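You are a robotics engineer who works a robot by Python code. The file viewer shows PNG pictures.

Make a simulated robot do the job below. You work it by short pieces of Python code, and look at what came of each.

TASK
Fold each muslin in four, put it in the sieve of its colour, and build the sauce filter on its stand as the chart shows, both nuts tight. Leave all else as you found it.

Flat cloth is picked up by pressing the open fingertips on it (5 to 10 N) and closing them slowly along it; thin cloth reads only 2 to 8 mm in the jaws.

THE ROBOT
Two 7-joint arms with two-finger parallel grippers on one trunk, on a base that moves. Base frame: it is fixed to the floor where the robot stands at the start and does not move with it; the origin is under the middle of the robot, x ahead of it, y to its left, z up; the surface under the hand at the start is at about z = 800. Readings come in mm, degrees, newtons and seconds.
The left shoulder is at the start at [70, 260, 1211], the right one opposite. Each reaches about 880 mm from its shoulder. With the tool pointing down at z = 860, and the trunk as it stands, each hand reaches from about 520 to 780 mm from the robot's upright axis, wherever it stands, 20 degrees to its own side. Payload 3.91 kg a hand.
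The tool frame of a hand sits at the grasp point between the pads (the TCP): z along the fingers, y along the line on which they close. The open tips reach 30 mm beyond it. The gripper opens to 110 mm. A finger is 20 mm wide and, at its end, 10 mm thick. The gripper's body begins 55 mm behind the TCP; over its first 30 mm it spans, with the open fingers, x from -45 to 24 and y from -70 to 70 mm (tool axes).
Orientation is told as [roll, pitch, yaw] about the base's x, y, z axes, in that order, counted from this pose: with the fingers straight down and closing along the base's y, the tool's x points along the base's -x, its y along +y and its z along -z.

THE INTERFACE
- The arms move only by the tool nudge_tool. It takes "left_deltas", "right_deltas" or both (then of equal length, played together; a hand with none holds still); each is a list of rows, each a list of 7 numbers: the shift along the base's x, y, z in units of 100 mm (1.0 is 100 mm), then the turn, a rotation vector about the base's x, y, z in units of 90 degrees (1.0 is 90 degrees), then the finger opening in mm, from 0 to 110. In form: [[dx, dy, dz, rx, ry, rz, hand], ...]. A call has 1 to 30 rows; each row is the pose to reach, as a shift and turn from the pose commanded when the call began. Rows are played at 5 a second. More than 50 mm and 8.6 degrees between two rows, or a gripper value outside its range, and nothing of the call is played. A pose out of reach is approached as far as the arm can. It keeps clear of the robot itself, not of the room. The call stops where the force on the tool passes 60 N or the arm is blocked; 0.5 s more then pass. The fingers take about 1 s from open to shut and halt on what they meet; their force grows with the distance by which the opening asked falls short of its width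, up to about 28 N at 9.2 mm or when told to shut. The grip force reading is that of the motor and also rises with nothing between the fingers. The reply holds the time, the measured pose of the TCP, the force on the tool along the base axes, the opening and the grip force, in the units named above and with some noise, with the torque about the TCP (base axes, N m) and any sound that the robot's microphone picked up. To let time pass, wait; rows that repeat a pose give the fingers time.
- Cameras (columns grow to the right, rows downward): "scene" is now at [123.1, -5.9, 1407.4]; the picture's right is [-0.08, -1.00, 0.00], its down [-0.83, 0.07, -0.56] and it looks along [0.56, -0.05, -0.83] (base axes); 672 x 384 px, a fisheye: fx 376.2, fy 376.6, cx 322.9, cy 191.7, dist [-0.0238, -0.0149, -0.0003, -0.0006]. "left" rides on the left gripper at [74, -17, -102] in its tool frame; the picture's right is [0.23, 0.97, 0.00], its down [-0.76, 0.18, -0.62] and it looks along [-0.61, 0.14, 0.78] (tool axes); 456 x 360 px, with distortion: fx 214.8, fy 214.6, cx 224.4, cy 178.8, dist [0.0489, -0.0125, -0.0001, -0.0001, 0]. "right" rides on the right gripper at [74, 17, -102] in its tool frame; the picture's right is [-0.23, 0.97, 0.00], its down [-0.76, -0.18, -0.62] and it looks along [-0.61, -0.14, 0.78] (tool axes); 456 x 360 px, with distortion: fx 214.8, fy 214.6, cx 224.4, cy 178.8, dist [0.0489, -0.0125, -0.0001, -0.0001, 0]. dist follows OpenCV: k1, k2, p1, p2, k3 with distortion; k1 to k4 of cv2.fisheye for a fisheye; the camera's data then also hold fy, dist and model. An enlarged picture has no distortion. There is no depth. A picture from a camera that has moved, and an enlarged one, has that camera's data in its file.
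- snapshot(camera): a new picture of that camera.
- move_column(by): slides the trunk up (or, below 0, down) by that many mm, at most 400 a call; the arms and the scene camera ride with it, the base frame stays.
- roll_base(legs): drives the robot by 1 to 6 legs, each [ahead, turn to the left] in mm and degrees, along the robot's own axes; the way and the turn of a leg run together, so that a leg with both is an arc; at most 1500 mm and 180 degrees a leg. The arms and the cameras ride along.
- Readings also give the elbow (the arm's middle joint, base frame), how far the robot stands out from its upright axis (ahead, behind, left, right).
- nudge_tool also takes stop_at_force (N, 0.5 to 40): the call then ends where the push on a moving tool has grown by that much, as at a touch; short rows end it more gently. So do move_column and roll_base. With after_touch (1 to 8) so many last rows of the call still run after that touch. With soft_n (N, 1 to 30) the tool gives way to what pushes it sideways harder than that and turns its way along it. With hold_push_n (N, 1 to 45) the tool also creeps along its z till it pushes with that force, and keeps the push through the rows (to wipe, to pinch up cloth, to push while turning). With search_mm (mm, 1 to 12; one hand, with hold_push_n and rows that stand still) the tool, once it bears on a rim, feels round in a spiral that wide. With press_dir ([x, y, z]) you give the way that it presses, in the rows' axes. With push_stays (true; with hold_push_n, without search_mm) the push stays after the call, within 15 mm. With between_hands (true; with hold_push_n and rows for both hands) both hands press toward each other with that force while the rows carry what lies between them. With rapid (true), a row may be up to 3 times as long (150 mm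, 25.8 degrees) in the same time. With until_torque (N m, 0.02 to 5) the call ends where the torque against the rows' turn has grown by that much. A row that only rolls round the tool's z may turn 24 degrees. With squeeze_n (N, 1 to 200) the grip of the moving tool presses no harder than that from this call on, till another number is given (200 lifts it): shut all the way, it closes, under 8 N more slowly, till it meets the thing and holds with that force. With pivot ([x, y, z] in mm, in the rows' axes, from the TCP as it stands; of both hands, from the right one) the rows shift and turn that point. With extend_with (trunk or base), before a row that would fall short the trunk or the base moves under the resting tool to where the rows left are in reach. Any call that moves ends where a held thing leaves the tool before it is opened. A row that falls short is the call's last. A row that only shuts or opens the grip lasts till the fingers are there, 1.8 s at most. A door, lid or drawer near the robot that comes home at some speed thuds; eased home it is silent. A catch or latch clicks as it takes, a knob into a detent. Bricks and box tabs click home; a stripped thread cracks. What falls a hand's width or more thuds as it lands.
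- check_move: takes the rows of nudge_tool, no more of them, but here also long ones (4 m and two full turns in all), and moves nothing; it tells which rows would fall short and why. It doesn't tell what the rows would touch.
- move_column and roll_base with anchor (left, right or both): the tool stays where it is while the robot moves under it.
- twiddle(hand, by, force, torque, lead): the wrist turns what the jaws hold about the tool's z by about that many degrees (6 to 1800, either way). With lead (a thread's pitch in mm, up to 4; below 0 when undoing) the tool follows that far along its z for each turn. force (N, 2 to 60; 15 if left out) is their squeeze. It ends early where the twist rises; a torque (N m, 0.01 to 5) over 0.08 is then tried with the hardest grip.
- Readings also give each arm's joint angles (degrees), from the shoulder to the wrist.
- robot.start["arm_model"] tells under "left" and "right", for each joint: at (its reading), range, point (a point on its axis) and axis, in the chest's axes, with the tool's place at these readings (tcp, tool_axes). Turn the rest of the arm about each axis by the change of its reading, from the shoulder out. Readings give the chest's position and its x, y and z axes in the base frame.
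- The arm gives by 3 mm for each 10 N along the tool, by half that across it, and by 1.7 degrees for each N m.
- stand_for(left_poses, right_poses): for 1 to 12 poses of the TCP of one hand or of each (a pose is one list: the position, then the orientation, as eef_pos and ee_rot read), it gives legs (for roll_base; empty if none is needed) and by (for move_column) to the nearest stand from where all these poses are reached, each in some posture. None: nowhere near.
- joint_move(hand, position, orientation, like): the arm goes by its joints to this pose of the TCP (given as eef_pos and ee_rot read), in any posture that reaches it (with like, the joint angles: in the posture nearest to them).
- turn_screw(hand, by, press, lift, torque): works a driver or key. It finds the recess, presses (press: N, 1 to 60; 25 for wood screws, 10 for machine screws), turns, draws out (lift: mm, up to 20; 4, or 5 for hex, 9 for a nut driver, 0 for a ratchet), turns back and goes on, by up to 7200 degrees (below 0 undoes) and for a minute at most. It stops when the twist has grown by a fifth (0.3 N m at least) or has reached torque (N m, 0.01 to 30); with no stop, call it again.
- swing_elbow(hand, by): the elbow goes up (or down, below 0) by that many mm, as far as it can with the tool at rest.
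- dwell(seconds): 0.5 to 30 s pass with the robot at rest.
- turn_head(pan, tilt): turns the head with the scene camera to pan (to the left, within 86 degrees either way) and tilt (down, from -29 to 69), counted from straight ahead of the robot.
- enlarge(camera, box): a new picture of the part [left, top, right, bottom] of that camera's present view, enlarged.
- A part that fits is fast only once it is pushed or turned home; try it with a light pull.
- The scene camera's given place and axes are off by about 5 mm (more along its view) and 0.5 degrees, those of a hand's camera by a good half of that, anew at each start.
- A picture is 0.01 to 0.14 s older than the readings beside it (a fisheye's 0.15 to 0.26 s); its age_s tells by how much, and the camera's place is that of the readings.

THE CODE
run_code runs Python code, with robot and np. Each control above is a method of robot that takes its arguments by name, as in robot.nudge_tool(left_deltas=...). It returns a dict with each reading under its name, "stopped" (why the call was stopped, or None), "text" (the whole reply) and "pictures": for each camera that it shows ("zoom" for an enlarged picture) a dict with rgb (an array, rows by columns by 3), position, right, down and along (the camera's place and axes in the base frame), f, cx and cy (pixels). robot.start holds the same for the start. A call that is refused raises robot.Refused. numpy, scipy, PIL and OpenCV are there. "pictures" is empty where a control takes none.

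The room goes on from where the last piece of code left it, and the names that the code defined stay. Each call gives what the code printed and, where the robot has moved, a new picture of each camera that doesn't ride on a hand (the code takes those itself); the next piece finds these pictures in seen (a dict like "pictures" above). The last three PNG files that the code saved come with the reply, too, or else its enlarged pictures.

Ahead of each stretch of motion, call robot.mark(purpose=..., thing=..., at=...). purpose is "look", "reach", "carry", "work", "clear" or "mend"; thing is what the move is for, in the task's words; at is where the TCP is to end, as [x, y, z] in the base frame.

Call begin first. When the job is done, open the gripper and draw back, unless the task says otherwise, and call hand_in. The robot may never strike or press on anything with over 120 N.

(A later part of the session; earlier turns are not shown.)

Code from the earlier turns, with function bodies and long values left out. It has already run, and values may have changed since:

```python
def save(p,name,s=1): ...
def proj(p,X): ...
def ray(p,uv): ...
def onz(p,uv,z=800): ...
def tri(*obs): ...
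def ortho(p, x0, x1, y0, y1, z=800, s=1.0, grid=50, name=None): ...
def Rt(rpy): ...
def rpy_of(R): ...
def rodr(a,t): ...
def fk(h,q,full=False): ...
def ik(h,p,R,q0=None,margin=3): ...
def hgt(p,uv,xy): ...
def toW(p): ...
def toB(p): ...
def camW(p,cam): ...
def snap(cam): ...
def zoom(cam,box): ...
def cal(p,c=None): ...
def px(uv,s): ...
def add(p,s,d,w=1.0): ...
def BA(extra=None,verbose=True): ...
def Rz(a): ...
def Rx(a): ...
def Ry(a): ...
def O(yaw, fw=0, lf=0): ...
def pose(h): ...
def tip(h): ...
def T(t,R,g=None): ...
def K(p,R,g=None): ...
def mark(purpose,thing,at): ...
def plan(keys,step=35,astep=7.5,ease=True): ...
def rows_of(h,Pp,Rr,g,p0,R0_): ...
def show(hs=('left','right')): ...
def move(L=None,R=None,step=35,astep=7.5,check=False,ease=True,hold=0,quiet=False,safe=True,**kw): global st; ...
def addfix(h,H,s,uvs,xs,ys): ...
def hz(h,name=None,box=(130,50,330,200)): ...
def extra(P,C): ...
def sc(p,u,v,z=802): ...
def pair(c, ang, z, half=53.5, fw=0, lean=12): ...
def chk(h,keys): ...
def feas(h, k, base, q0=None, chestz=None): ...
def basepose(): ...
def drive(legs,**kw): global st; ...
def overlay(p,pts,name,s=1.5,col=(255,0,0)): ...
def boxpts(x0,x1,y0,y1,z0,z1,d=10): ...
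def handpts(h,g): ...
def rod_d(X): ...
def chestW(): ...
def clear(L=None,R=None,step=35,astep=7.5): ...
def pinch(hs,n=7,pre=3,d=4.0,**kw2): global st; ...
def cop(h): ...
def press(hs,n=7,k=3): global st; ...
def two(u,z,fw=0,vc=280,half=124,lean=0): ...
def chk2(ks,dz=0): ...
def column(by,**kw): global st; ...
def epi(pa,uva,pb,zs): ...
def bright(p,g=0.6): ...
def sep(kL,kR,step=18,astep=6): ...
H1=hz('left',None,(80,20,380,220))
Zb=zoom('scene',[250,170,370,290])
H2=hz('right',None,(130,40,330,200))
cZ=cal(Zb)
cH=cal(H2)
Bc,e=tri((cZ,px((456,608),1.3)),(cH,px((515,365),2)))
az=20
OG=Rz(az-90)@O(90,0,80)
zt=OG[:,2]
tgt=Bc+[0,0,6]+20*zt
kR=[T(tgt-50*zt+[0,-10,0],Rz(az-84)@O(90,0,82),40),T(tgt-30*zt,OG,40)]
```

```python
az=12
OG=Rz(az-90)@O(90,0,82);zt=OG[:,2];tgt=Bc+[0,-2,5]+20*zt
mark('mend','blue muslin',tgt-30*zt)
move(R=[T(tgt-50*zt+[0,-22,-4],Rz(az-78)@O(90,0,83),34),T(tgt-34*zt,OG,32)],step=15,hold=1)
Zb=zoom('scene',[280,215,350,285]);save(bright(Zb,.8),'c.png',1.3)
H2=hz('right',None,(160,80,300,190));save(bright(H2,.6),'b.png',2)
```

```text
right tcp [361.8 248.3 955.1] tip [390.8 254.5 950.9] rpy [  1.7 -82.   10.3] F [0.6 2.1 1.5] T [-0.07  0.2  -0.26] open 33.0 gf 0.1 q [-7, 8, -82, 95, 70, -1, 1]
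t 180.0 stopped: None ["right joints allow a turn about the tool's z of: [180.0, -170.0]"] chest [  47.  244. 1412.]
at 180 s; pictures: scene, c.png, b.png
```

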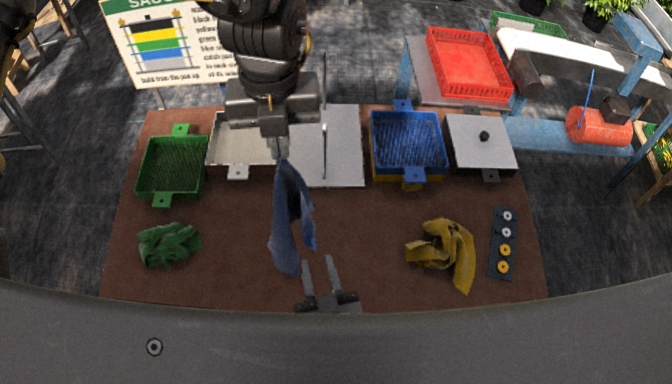

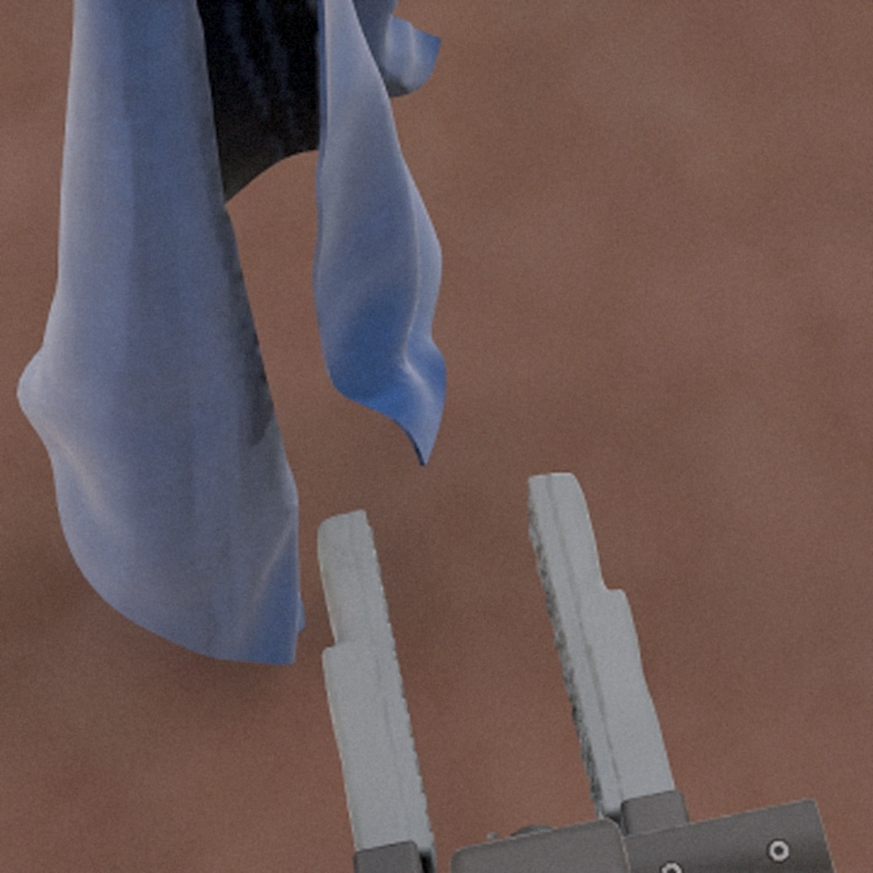

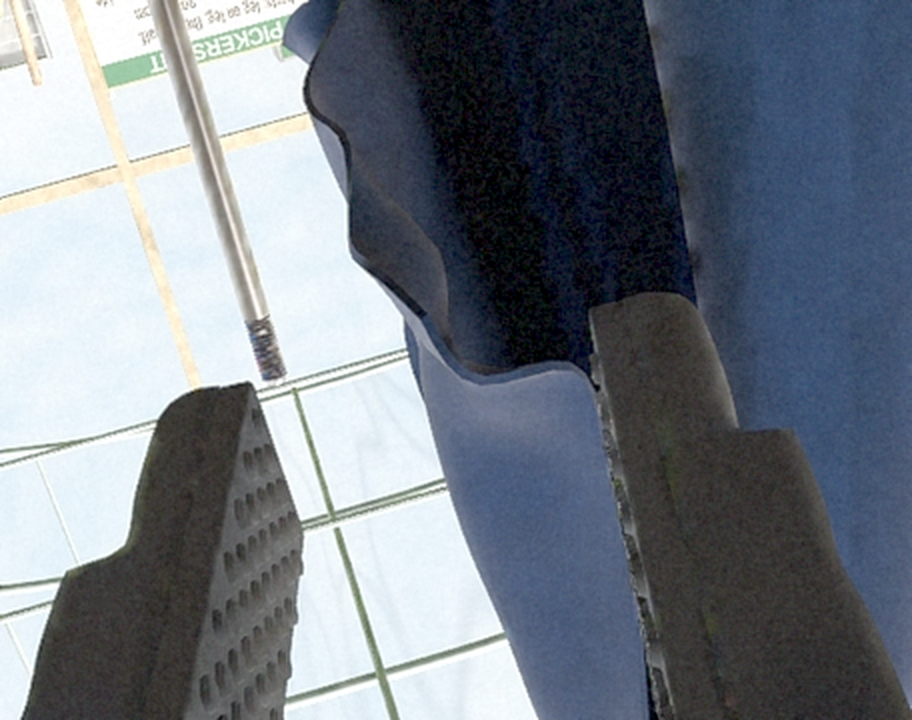

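```python
cZ=cal(Zb);cH=cal(H2)
for uv in [(410,305),(430,330),(470,378)]: print(tri((cZ,px((422,465),1.3)),(cH,px(uv,2))))
p,R=pose('right');X,e=tri((cZ,px((530,478),1.3)),(cH,px((302,535),2)));print('finger',(X-p)@R,e)
Bc=tri((cZ,px((422,465),1.3)),(cH,px((410,305),2)))[0]
tgt=Bc+[0,-1,1]+20*zt
move(R=[T(tgt,OG,32)],step=8)
Zb=zoom('scene',[280,215,350,285]);save(bright(Zb,.8),'c.png',1.3)
H2=hz('right',None,(160,80,300,190));save(bright(H2,.6),'b.png',2)
```

```text
(array([405.1, 258.2, 942.5]), [1.2, 1.2])
(array([403.9, 258.9, 945.5]), [0.5, 0.5])
(array([401.6, 260.2, 951.2]), [1.0, 1.0])
finger [-10.06639936 -17.48732767  29.44561015] [1.0, 1.0]
right tcp [395.5 255.5 945.6] tip [424.5 261.6 941.4] rpy [ -1.9 -81.9  13.8] F [0.6 2.6 1.6] T [-0.1   0.22 -0.32] open 33.0 gf 0.1 q [-4, 6, -79, 91, 67, -3, 4]
t 181.9 stopped: None ["right joints allow a turn about the tool's z of: [180.0, -180.0]"] chest [  47.  244. 1412.]
at 182 s; pictures: scene, c.png, b.png
```

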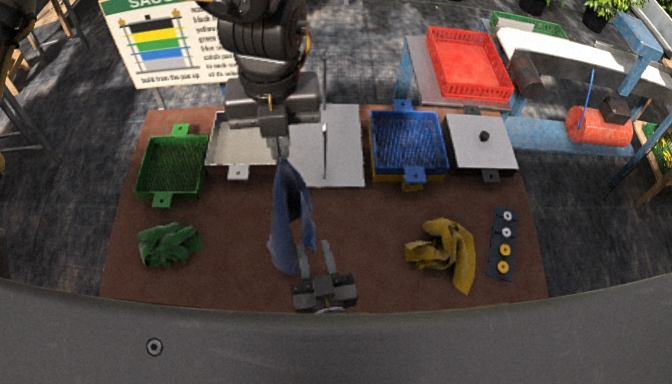

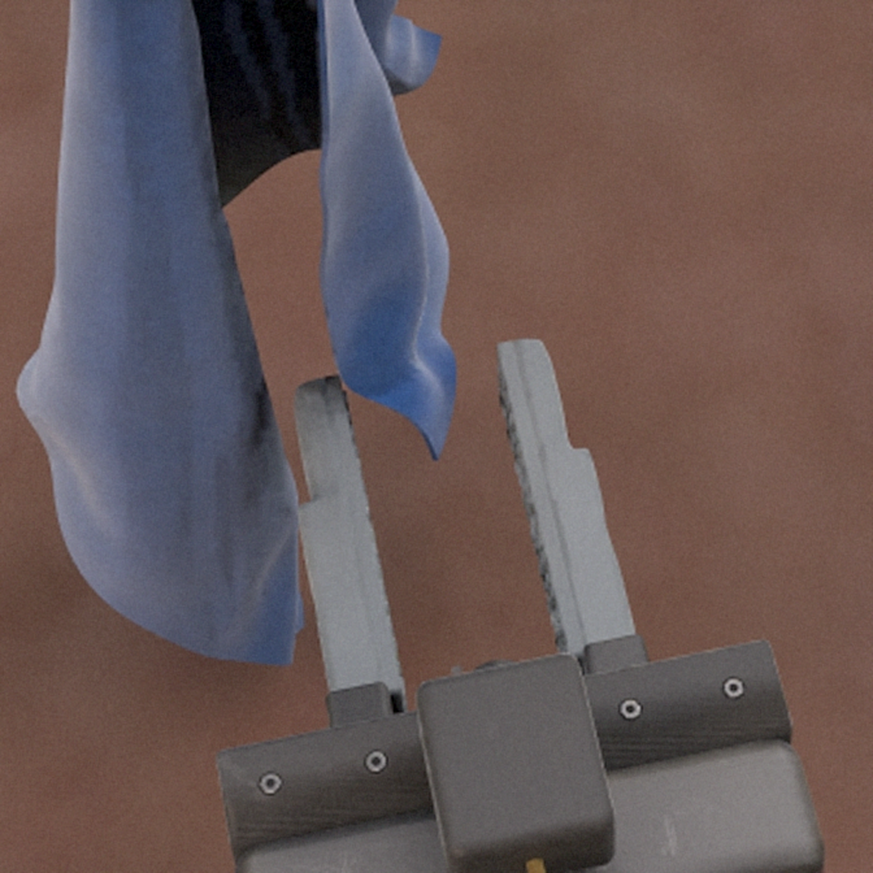

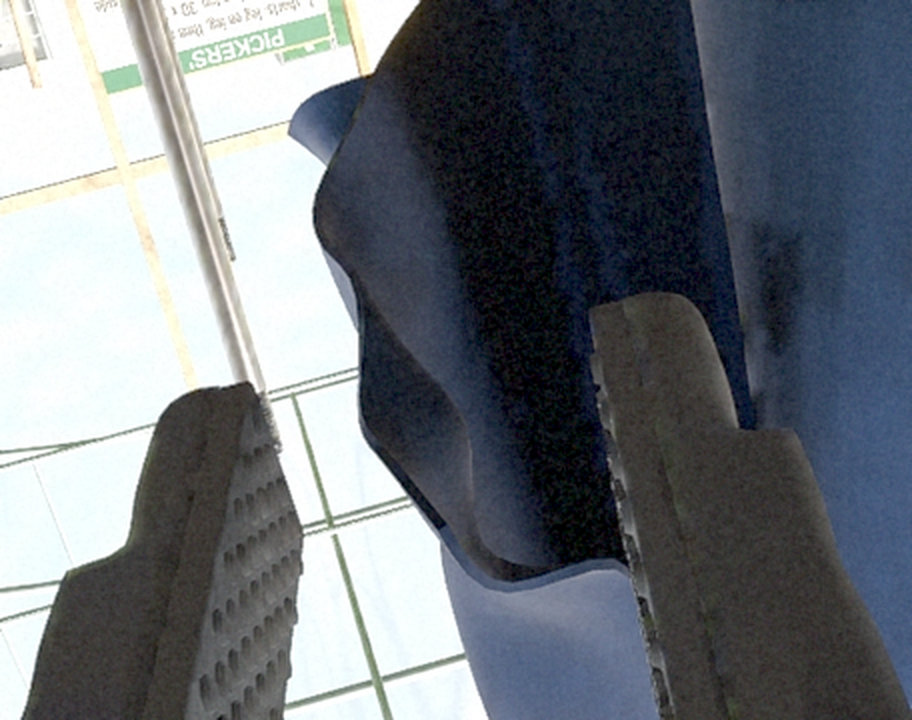

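```python
mark('mend','blue muslin',[410,145,1120])
move(R=[K(*pose('right'),0)])
kL=[T([455,330,1165],Rz(-55)@O(-90)),T([430,375,1135],Rz(-20)@O(-90)),T([410,408,1090],O(-90))]
kR=[T([400,215,960],Rz(-50)@O(90,0,65)),T([405,165,1015],Rz(-18)@O(90,0,35)),T([410,148,1090],O(90))]
sep(kL,kR,20,7.5)
move(L=kL,R=kR,step=20,hold=3)
Zb=zoom('scene',[200,120,420,320]);save(Zb,'c.png',1.3)
H1=hz('left','a.png',(60,0,400,230));H2=hz('right','b.png',(60,0,400,230))
```

```text
right tcp [395.9 255.4 945.4] tip [425.  261.5 941.2] rpy [ -1.9 -81.9  13.8] F [0.6 2.4 1.5] T [-0.09  0.21 -0.3 ] open 1.9 gf 27.8 q [-4, 6, -79, 91, 67, -3, 4]
t 182.9 stopped: None ["right joints allow a turn about the tool's z of: [180.0, -180.0]"] chest [  47.  244. 1412.]
[237, 239, 240, 241, 241, 242, 242, 243, 244, 244, 243, 243, 243, 245, 250, 256, 260]
left tcp [ 409.5  408.4 1120.1] tip [ 409.4  408.4 1090.1] rpy [ -0.1   0.  -90.1] F [0.7 0.2 0. ] T [-0.05  0.1  -0.03] open 1.9 gf 27.8 q [103, 20, -116, 136, -66, -6, 111]
right tcp [ 409.5  148.1 1120.1] tip [ 409.5  148.1 1090.1] rpy [-0.1  0.  89.8] F [ 0.1 -0.3  0. ] T [ 0.06  0.02 -0.03] open 1.9 gf 27.9 q [100, 11, -109, 130, -70, -4, 118]
t 187.3 stopped: None ["left joints allow a turn about the tool's z of: [280.0, -60.0]", "right joints allow a turn about the tool's z of: [50.0, -290.0]"] chest [  47.  245. 1412.]
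at 188 s; pictures: scene, c.png, a.png, b.png
```

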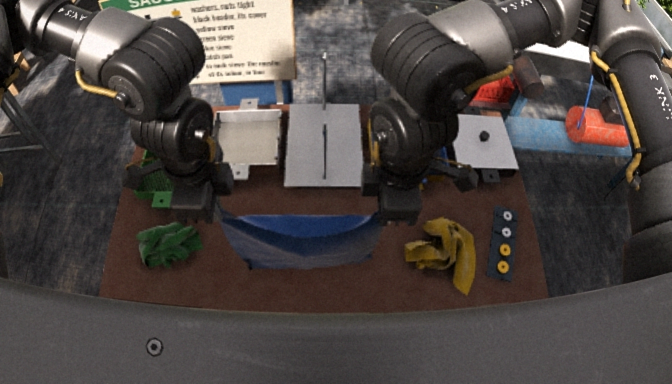

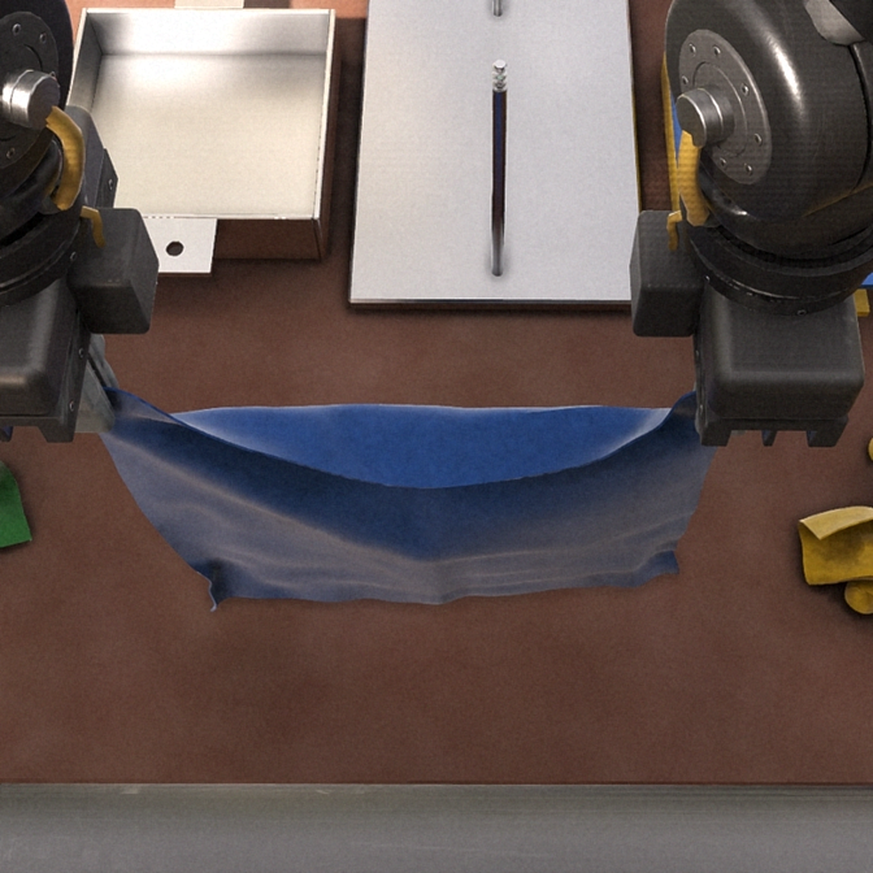

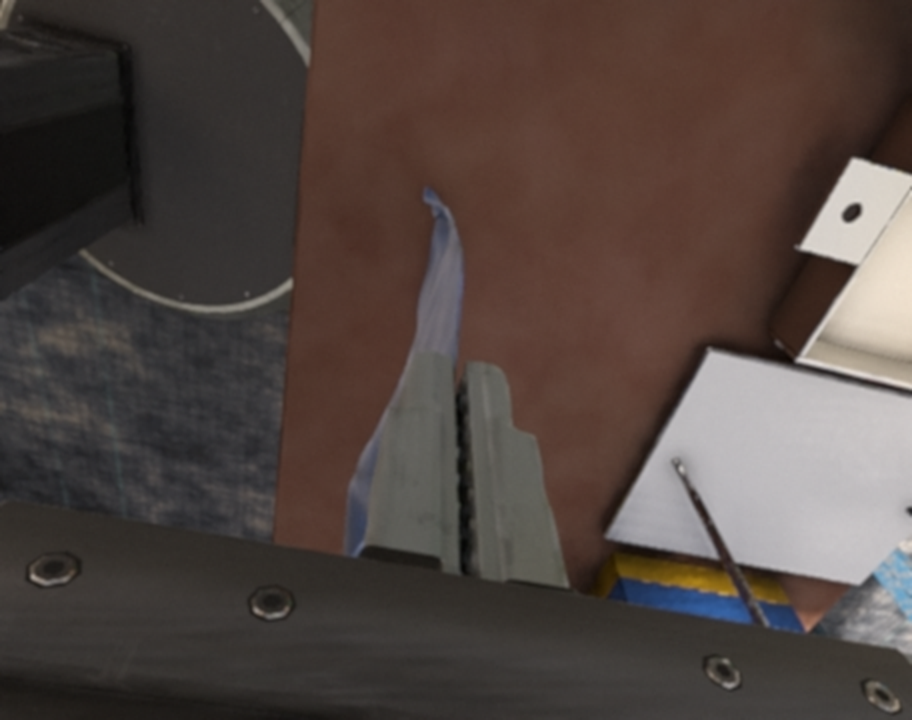

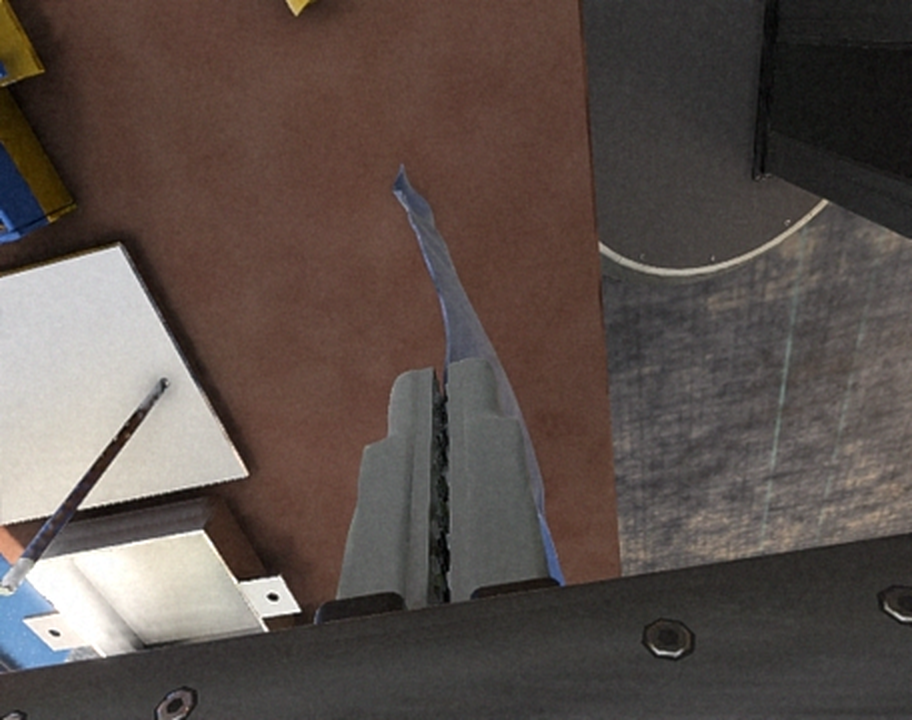

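```python
VC=262;HF=138
ks=[two(382,1088,0,VC+8,HF-2),two(385,1052,0,VC,HF),two(430,1008,0,VC,HF),two(490,962,0,VC,HF),two(548,930,0,VC,HF)]
rest=[two(490,900,10,VC,HF),two(445,855,22,VC,HF),two(425,812,30,VC,HF)]
print(chk2(ks+rest));clear(L=[k[0] for k in ks],R=[k[1] for k in ks])
mark('work','blue muslin',[548,400,960])
move(L=[k[0] for k in ks],R=[k[1] for k in ks],step=[12,12,16,16,16])
Zb=zoom('scene',[205,145,415,325])
ortho(cal(Zb),300,640,60,460,z=802,s=2.5,name='c.png');
```

```text
every row is in reach
left rod-hand 131 (row 8) rod-arm 206 (row 8) zmin 930 ikerr 0.0 [  85.   15. -124.   90.  -55.   -5.   75.]
right rod-hand 92 (row 8) rod-arm 180 (row 8) zmin 930 ikerr 0.0 [  83.   12. -120.   87.  -58.   -5.   76.]
left tcp [547.9 398.  959.4] tip [547.8 397.9 929.4] rpy [ -0.2  -0.3 -90.2] F [ 0.7 -3.2 -0.1] T [-0.15  0.09 -0.02] open 1.9 gf 28.2 q [84, 16, -122, 90, -56, -5, 74]
right tcp [548.6 123.7 959.3] tip [548.5 123.9 929.3] rpy [ 0.3 -0.4 90.2] F [0.  3.3 0.1] T [ 0.12 -0.   -0.01] open 1.9 gf 27.9 q [82, 12, -118, 87, -59, -6, 75]
t 192.3 stopped: None ["left joints allow a turn about the tool's z of: [250.0, -110.0]", "right joints allow a turn about the tool's z of: [110.0, -260.0]"] chest [  47.  244. 1412.]
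at 192 s; pictures: scene, c.png
```

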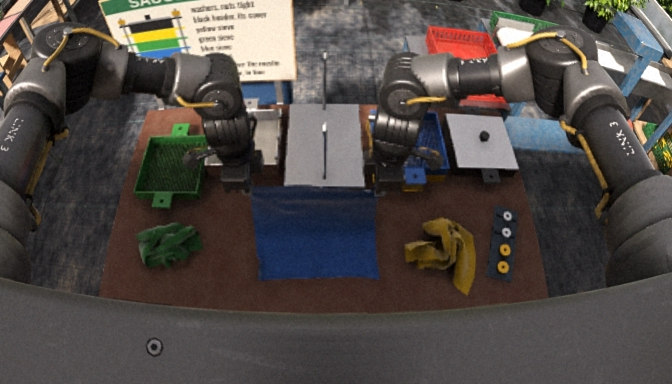

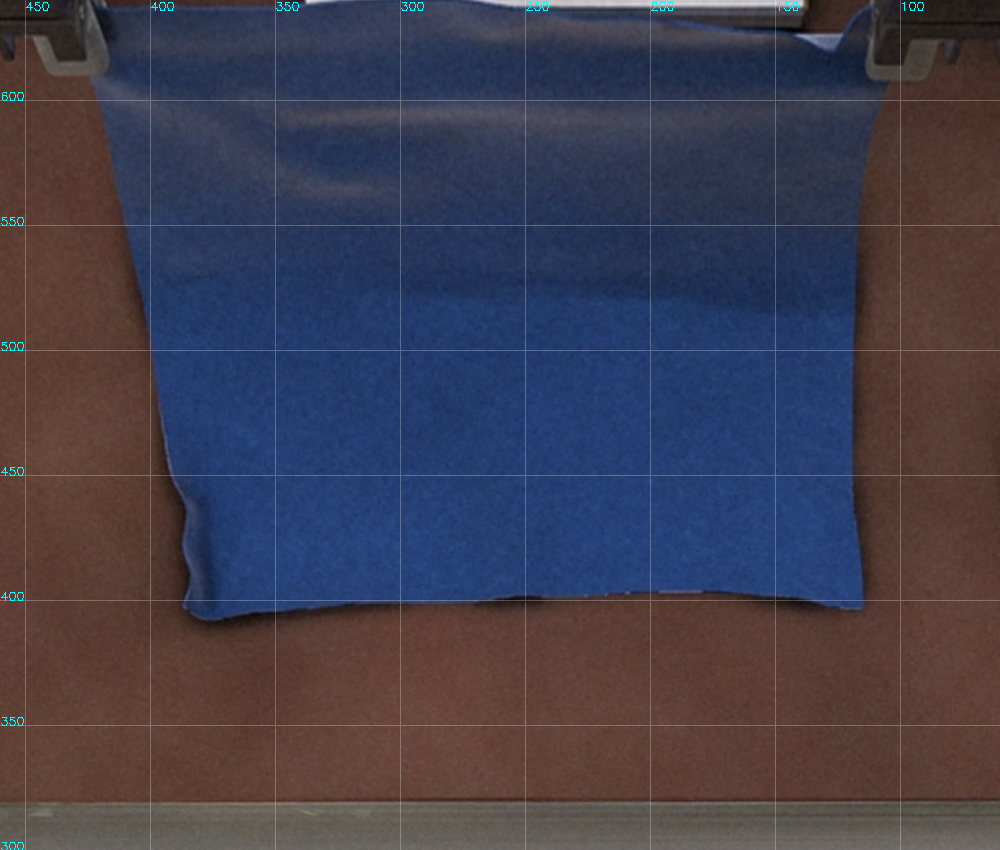

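```python
VC=257;HF=136.5
ks=[two(520,915,4,260,HF),two(485,895,12,VC,HF),two(447,855,22,VC,HF),two(424,815,32,VC,HF)]
mark('work','blue muslin',[408,393,840])
move(L=[k[0] for k in ks],R=[k[1] for k in ks],step=14)
Zb=zoom('scene',[205,145,415,325])
ortho(cal(Zb),300,640,60,460,z=802,s=2.5,name='c.png');
H1=hz('left','a.png',(100,40,360,220));H2=hz('right','b.png',(100,40,360,220))
```

```text
left tcp [408.5 394.6 841.6] tip [424.4 394.5 816.2] rpy [ 32.   -0.2 -89.8] F [ 0.5 -2.7  0.1] T [-0.07  0.07 -0.05] open 1.9 gf 28.7 q [60, 15, -134, 105, -35, -72, 78]
right tcp [407.4 120.5 841.5] tip [423.3 120.5 816. ] rpy [-31.9  -0.   90.1] F [-0.2  3.   2.1] T [ 0.02  0.03 -0.01] open 1.9 gf 27.7 q [59, 10, -131, 103, -49, -71, 89]
t 196.0 stopped: None ["left joints allow a turn about the tool's z of: [270.0, -280.0]", "right joints allow a turn about the tool's z of: [280.0, -280.0]"] chest [  47.  244. 1412.]
at 196 s; pictures: scene, c.png, a.png, b.png
```

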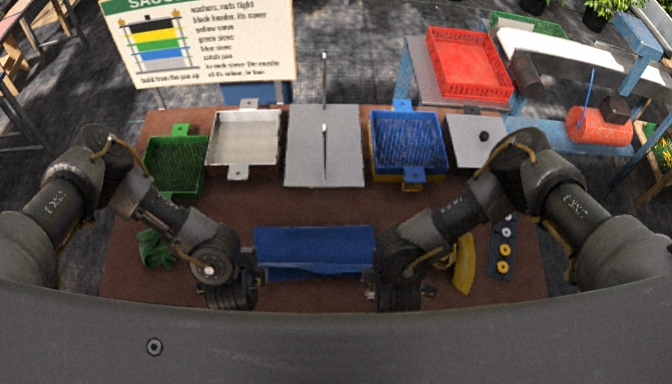

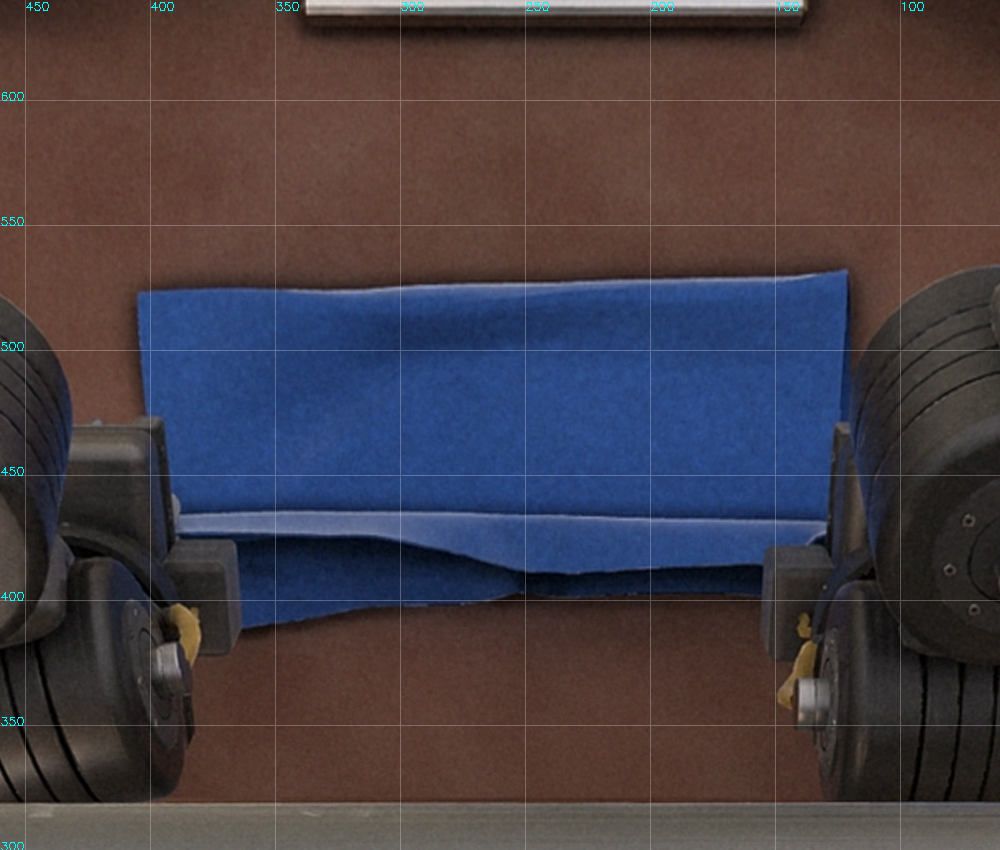

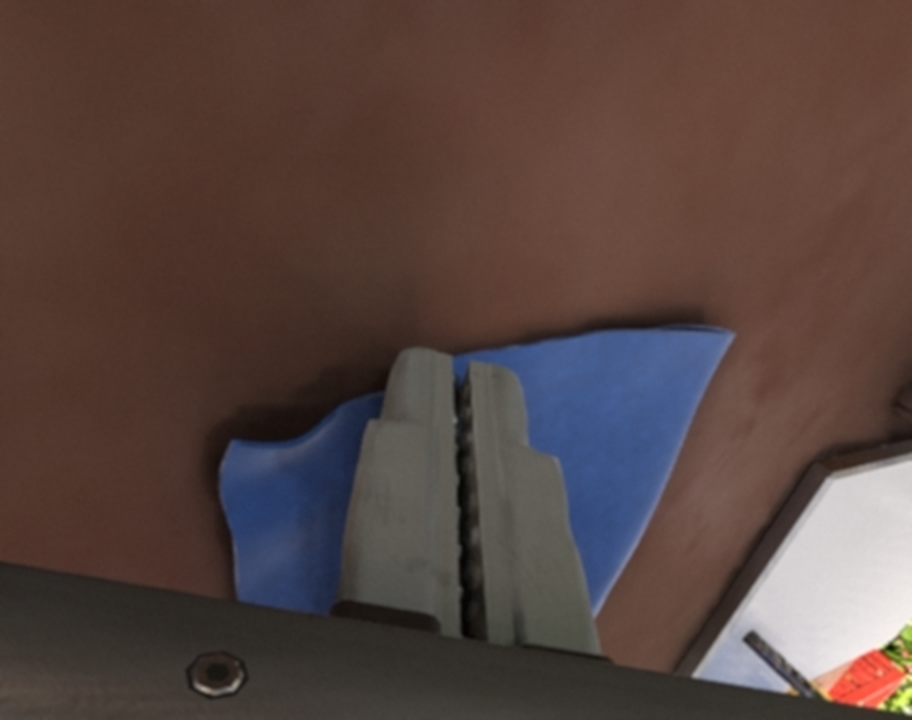

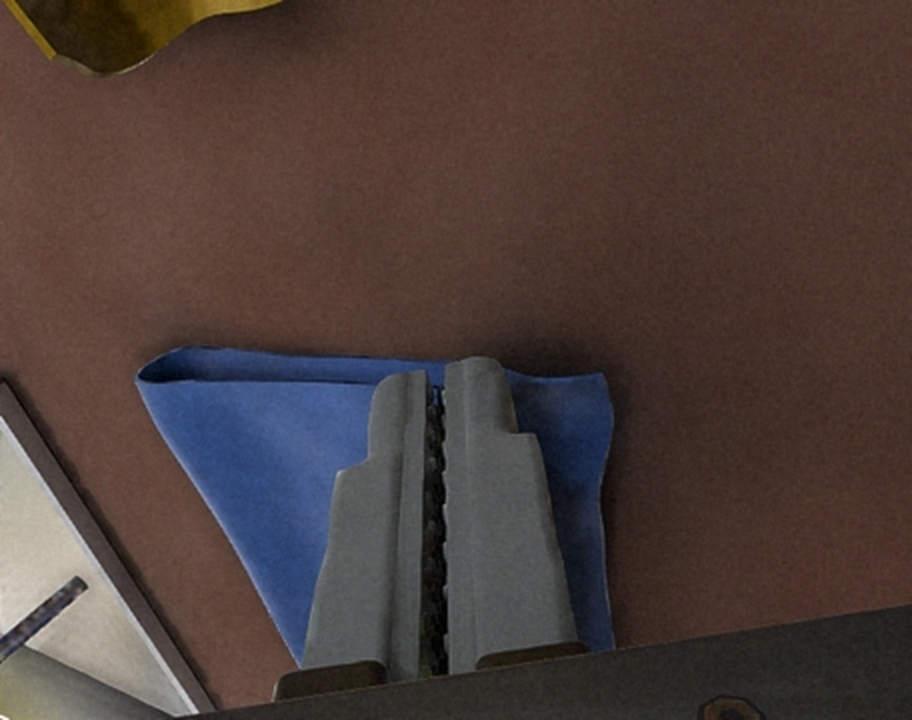

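```python
mark('clear','blue muslin',[400,380,910])
move(L=[T([419,393,815],O(-90,34),14),T([400,393,820],O(-90,34),18),T([390,390,850],O(-90,20),26),T([400,380,885],O(-90,5),36)],
     R=[T([422,121,815],O(90,34),14),T([403,121,820],O(90,34),18),T([395,118,850],O(90,20),26),T([430,115,885],O(110,5),32)],step=[4,10,18,25])
Zb=zoom('scene',[225,190,395,310])
ortho(cal(Zb),350,570,80,440,z=803,s=2.8,name='c.png');
H1=hz('left','a.png',(100,40,360,220));H2=hz('right','b.png',(100,40,360,220))
```

```text
left tcp [396.8 380.9 914.3] tip [399.7 380.9 884.4] rpy [  5.5   0.1 -90.1] F [ 0.4  0.4 -0.2] T [-0.06  0.05  0.  ] open 37.2 gf 0.0 q [61, 20, -105, 112, -77, -40, 92]
right tcp [427.4 116.  914.4] tip [430.1 115.9 884.5] rpy [ -4.8   2.  109.6] F [-0.2  0.3  0.3] T [-0.04 -0.04 -0.01] open 32.5 gf 0.1 q [67, 18, -111, 107, -69, -34, 69]
t 198.7 stopped: None ["left joints allow a turn about the tool's z of: [270.0, -80.0]", "right joints allow a turn about the tool's z of: [100.0, -250.0]"] chest [  46.  245. 1411.]
at 199 s; pictures: scene, c.png, a.png, b.png
```

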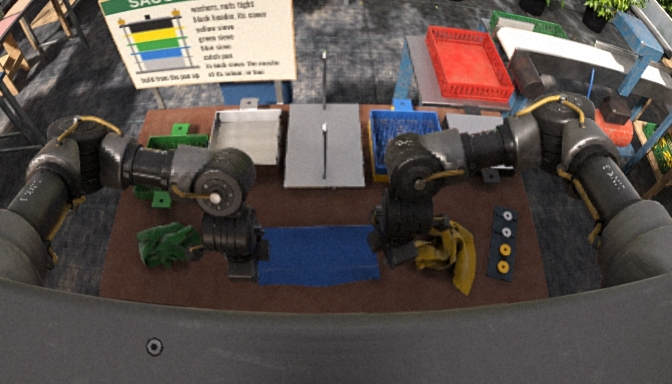

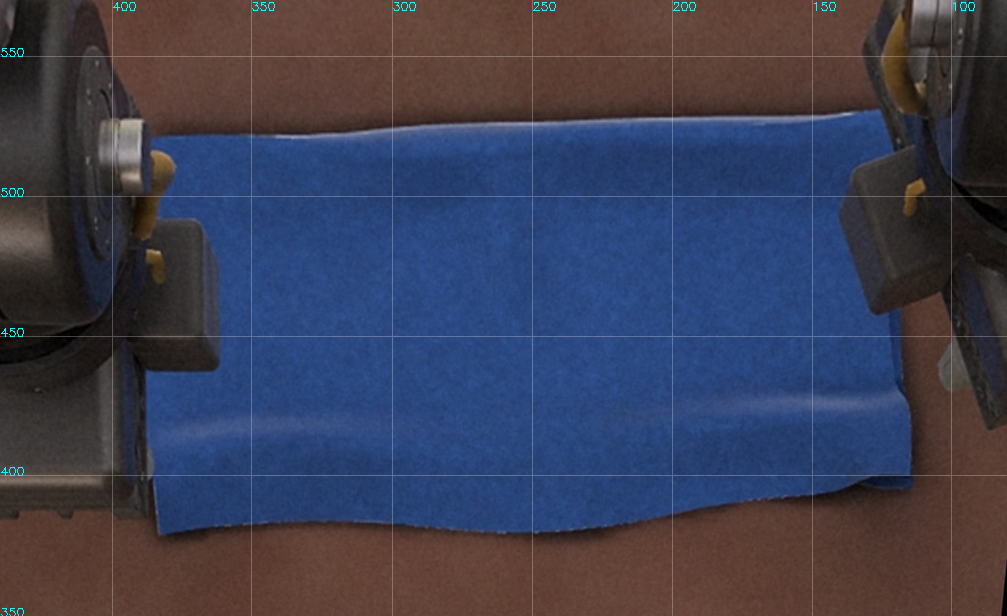

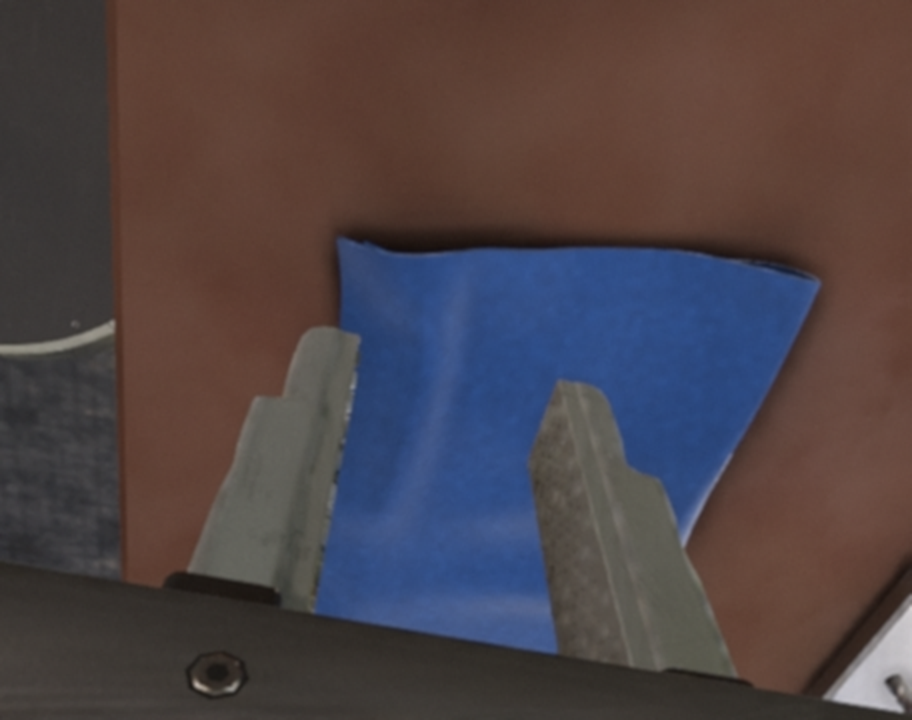

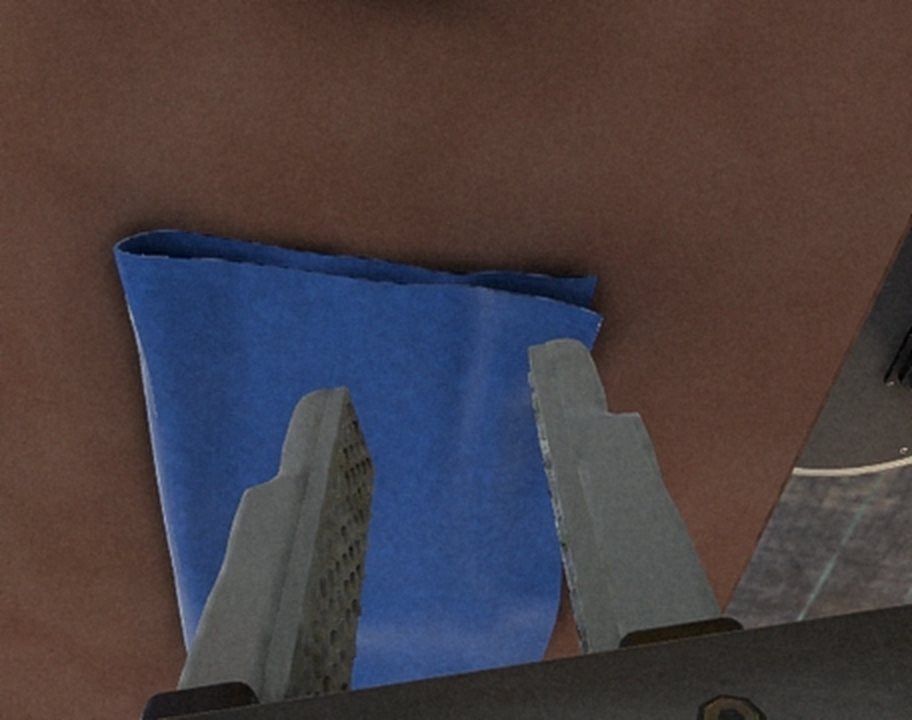

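```python
print('L near',move(L=[T([400,320,880],O(-40)),T([407,255,840],O(0)),T([407,255,803],O(3))],R=[T([480,170,880],O(140,-5)),T([508,262,840],Rz(3)@O(180,-16)),T([508,262,805],Rz(3)@O(180,-16))],check=True))
print('R near',move(R=[T([410,180,880],O(50)),T([407,255,840],O(6)),T([407,255,803],O(3))],L=[T([480,330,880],O(-140,-5)),T([508,262,840],Rz(3)@O(180,-16)),T([508,262,805],Rz(3)@O(180,-16))],check=True))
b=basepose()
for h in ('left','right'):
    for yaw in (3,):
        print(h,feas(h,T([407,255,803],O(yaw)),b),feas(h,T([407,255,900],O(yaw)),b))
```

```text
15 rows: every row is in reach
L near True
16 rows: every row is in reach
R near True
left (np.float64(0.0), [44, 3, -87, 77, -76, -44, 160]) (np.float64(46.0), [54, 6, -90, 89, -80, -33, 168])
right (np.float64(0.0), [44, -1, -87, 72, -76, -45, 152]) (np.float64(31.2), [58, 0, -95, 86, -80, -30, 168])
at 199 s; pictures: scene
```

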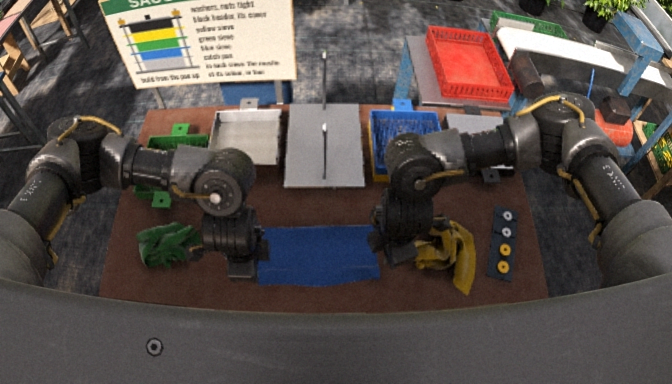

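```python
ORn=O(3);OLf=Rz(3)@O(180,-15)
mark('reach','blue muslin',[408,255,848])
move(R=[T([412,175,878],O(55),40),T([408,250,842],O(8),44),T([408,255,818],ORn,44)],L=[T([475,335,880],O(-135,-5),36),T([507,266,846],OLf),T([508,262,824],OLf,36)],step=[30,25,14])
H1=hz('left','a.png',(100,40,360,220));H2=hz('right','b.png',(100,40,360,220))
```

```text
left tcp [517.  262.1 852.9] tip [509.4 261.8 823.9] rpy [-1.000e-01 -1.470e+01 -1.771e+02] F [0.5 0.2 0.2] T [-0.02  0.07  0.01] open 37.2 gf 0.0 q [67, -12, -127, 44, -58, 18, -24]
right tcp [408.2 253.9 847.3] tip [408.2 253.7 817.3] rpy [-0.3  0.1  3.2] F [0.  0.  0.3] T [0.01 0.01 0.01] open 44.5 gf 0.1 q [57, -3, -107, 78, -68, -29, 167]
t 202.6 stopped: None ["left joints allow a turn about the tool's z of: [70.0, -240.0]", "right joints allow a turn about the tool's z of: [20.0, -360.0]"] chest [  47.  244. 1412.]
at 203 s; pictures: scene, a.png, b.png
```

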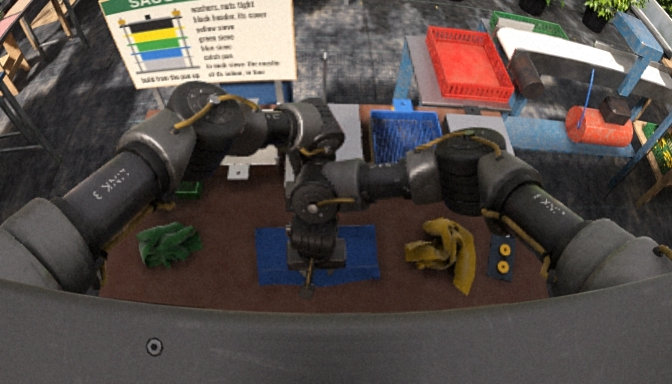

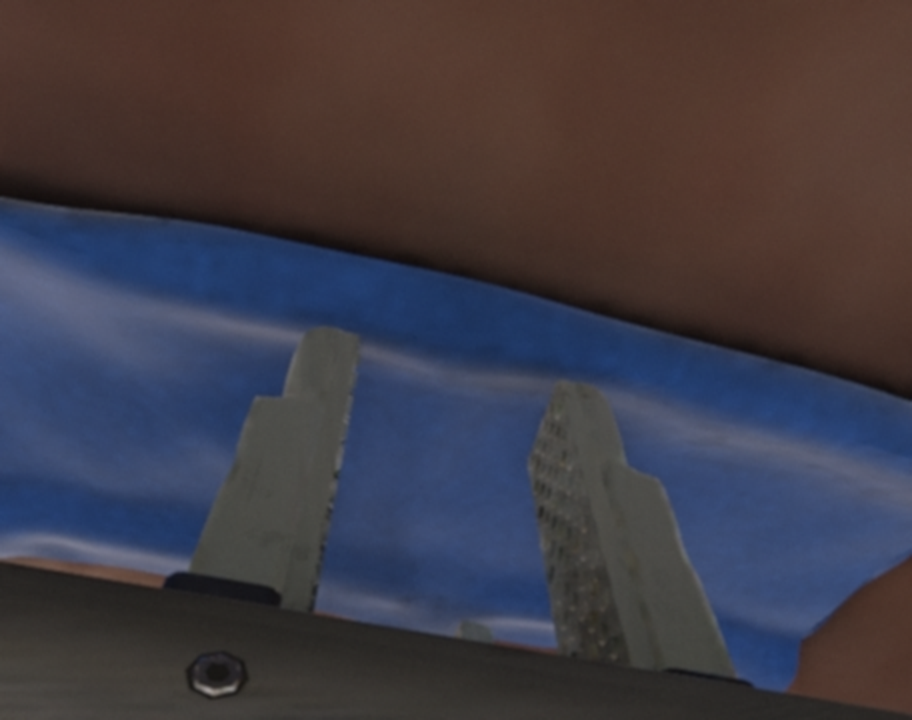

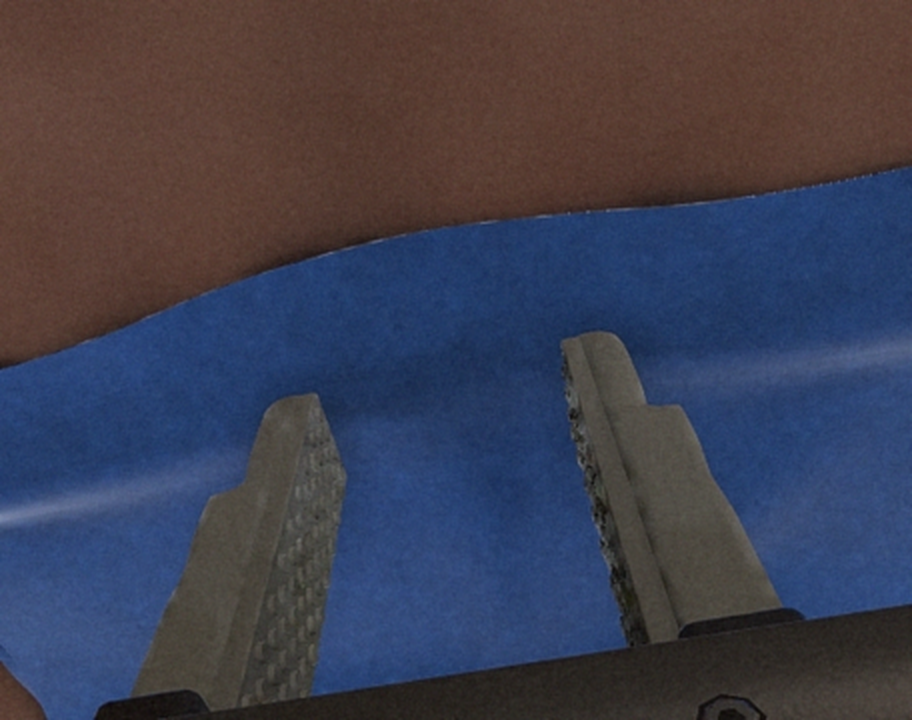

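```python
mark('work','blue muslin',[408,255,832])
move(R=[T([408,255,805],ORn,44)],L=[T([510,262,808],OLf,44)],step=7,ease=False,quiet=True)
press(['left','right'],9)
pinch(['left','right'],n=9,pre=1,d=4)
H1=hz('left','a.png',(130,60,330,200));H2=hz('right','b.png',(130,60,330,200))
Zb=zoom('scene',[225,190,395,310])
ortho(cal(Zb),350,570,80,440,z=803,s=2.8,name='c.png');
```

```text
left tcp [516.1 262.3 832.8] tip [508.3 262.  803.8] rpy [-1.00e-01 -1.52e+01 -1.77e+02] F [-1.4  2.4 15.1] T [-0.04  0.09 -0.02] open 43.7 gf 0.1 q [63, -16, -132, 33, -56, 24, -27]
right tcp [408.  255.8 832.2] tip [408.1 255.8 802.2] rpy [ 0.  -0.3  3.2] F [ 1.2 -1.5 11. ] T [-0.11 -0.06  0.01] open 43.5 gf 0.1 q [54, -3, -107, 74, -66, -31, 163]
t 205.1 stopped: None ["left joints allow a turn about the tool's z of: [20.0, -60.0]", "right joints allow a turn about the tool's z of: [160.0, -360.0]"] chest [  44.  244. 1413.]
left Fz 15.1 cop along closing axis 7.2 across 3.9 y axis [ 0.05 -1.   -0.  ]
right Fz 11.0 cop along closing axis -5.7 across -1.7 y axis [-0.06  1.    0.  ]
left tcp [515.8 261.1 832.9] tip [508.  260.6 803.9] rpy [ 1.000e-01 -1.510e+01 -1.771e+02] F [ 0.6 -0.8 10.1] T [-0.    0.1  -0.02] open 2.5 gf 28.1 q [63, -16, -131, 34, -57, 24, -26]
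right tcp [408.3 255.4 832.3] tip [408.5 255.3 802.3] rpy [-0.1 -0.4  3.2] F [ 1.3 -1.2 10.8] T [-0.04 -0.04  0.  ] open 9.9 gf 28.2 q [54, -3, -106, 74, -66, -31, 163]
t 210.9 stopped: None ["left joints allow a turn about the tool's z of: [30.0, -70.0]", "right joints allow a turn about the tool's z of: [150.0, -360.0]"] chest [  45.  244. 1413.]
at 211 s; pictures: scene, a.png, b.png, c.png
```

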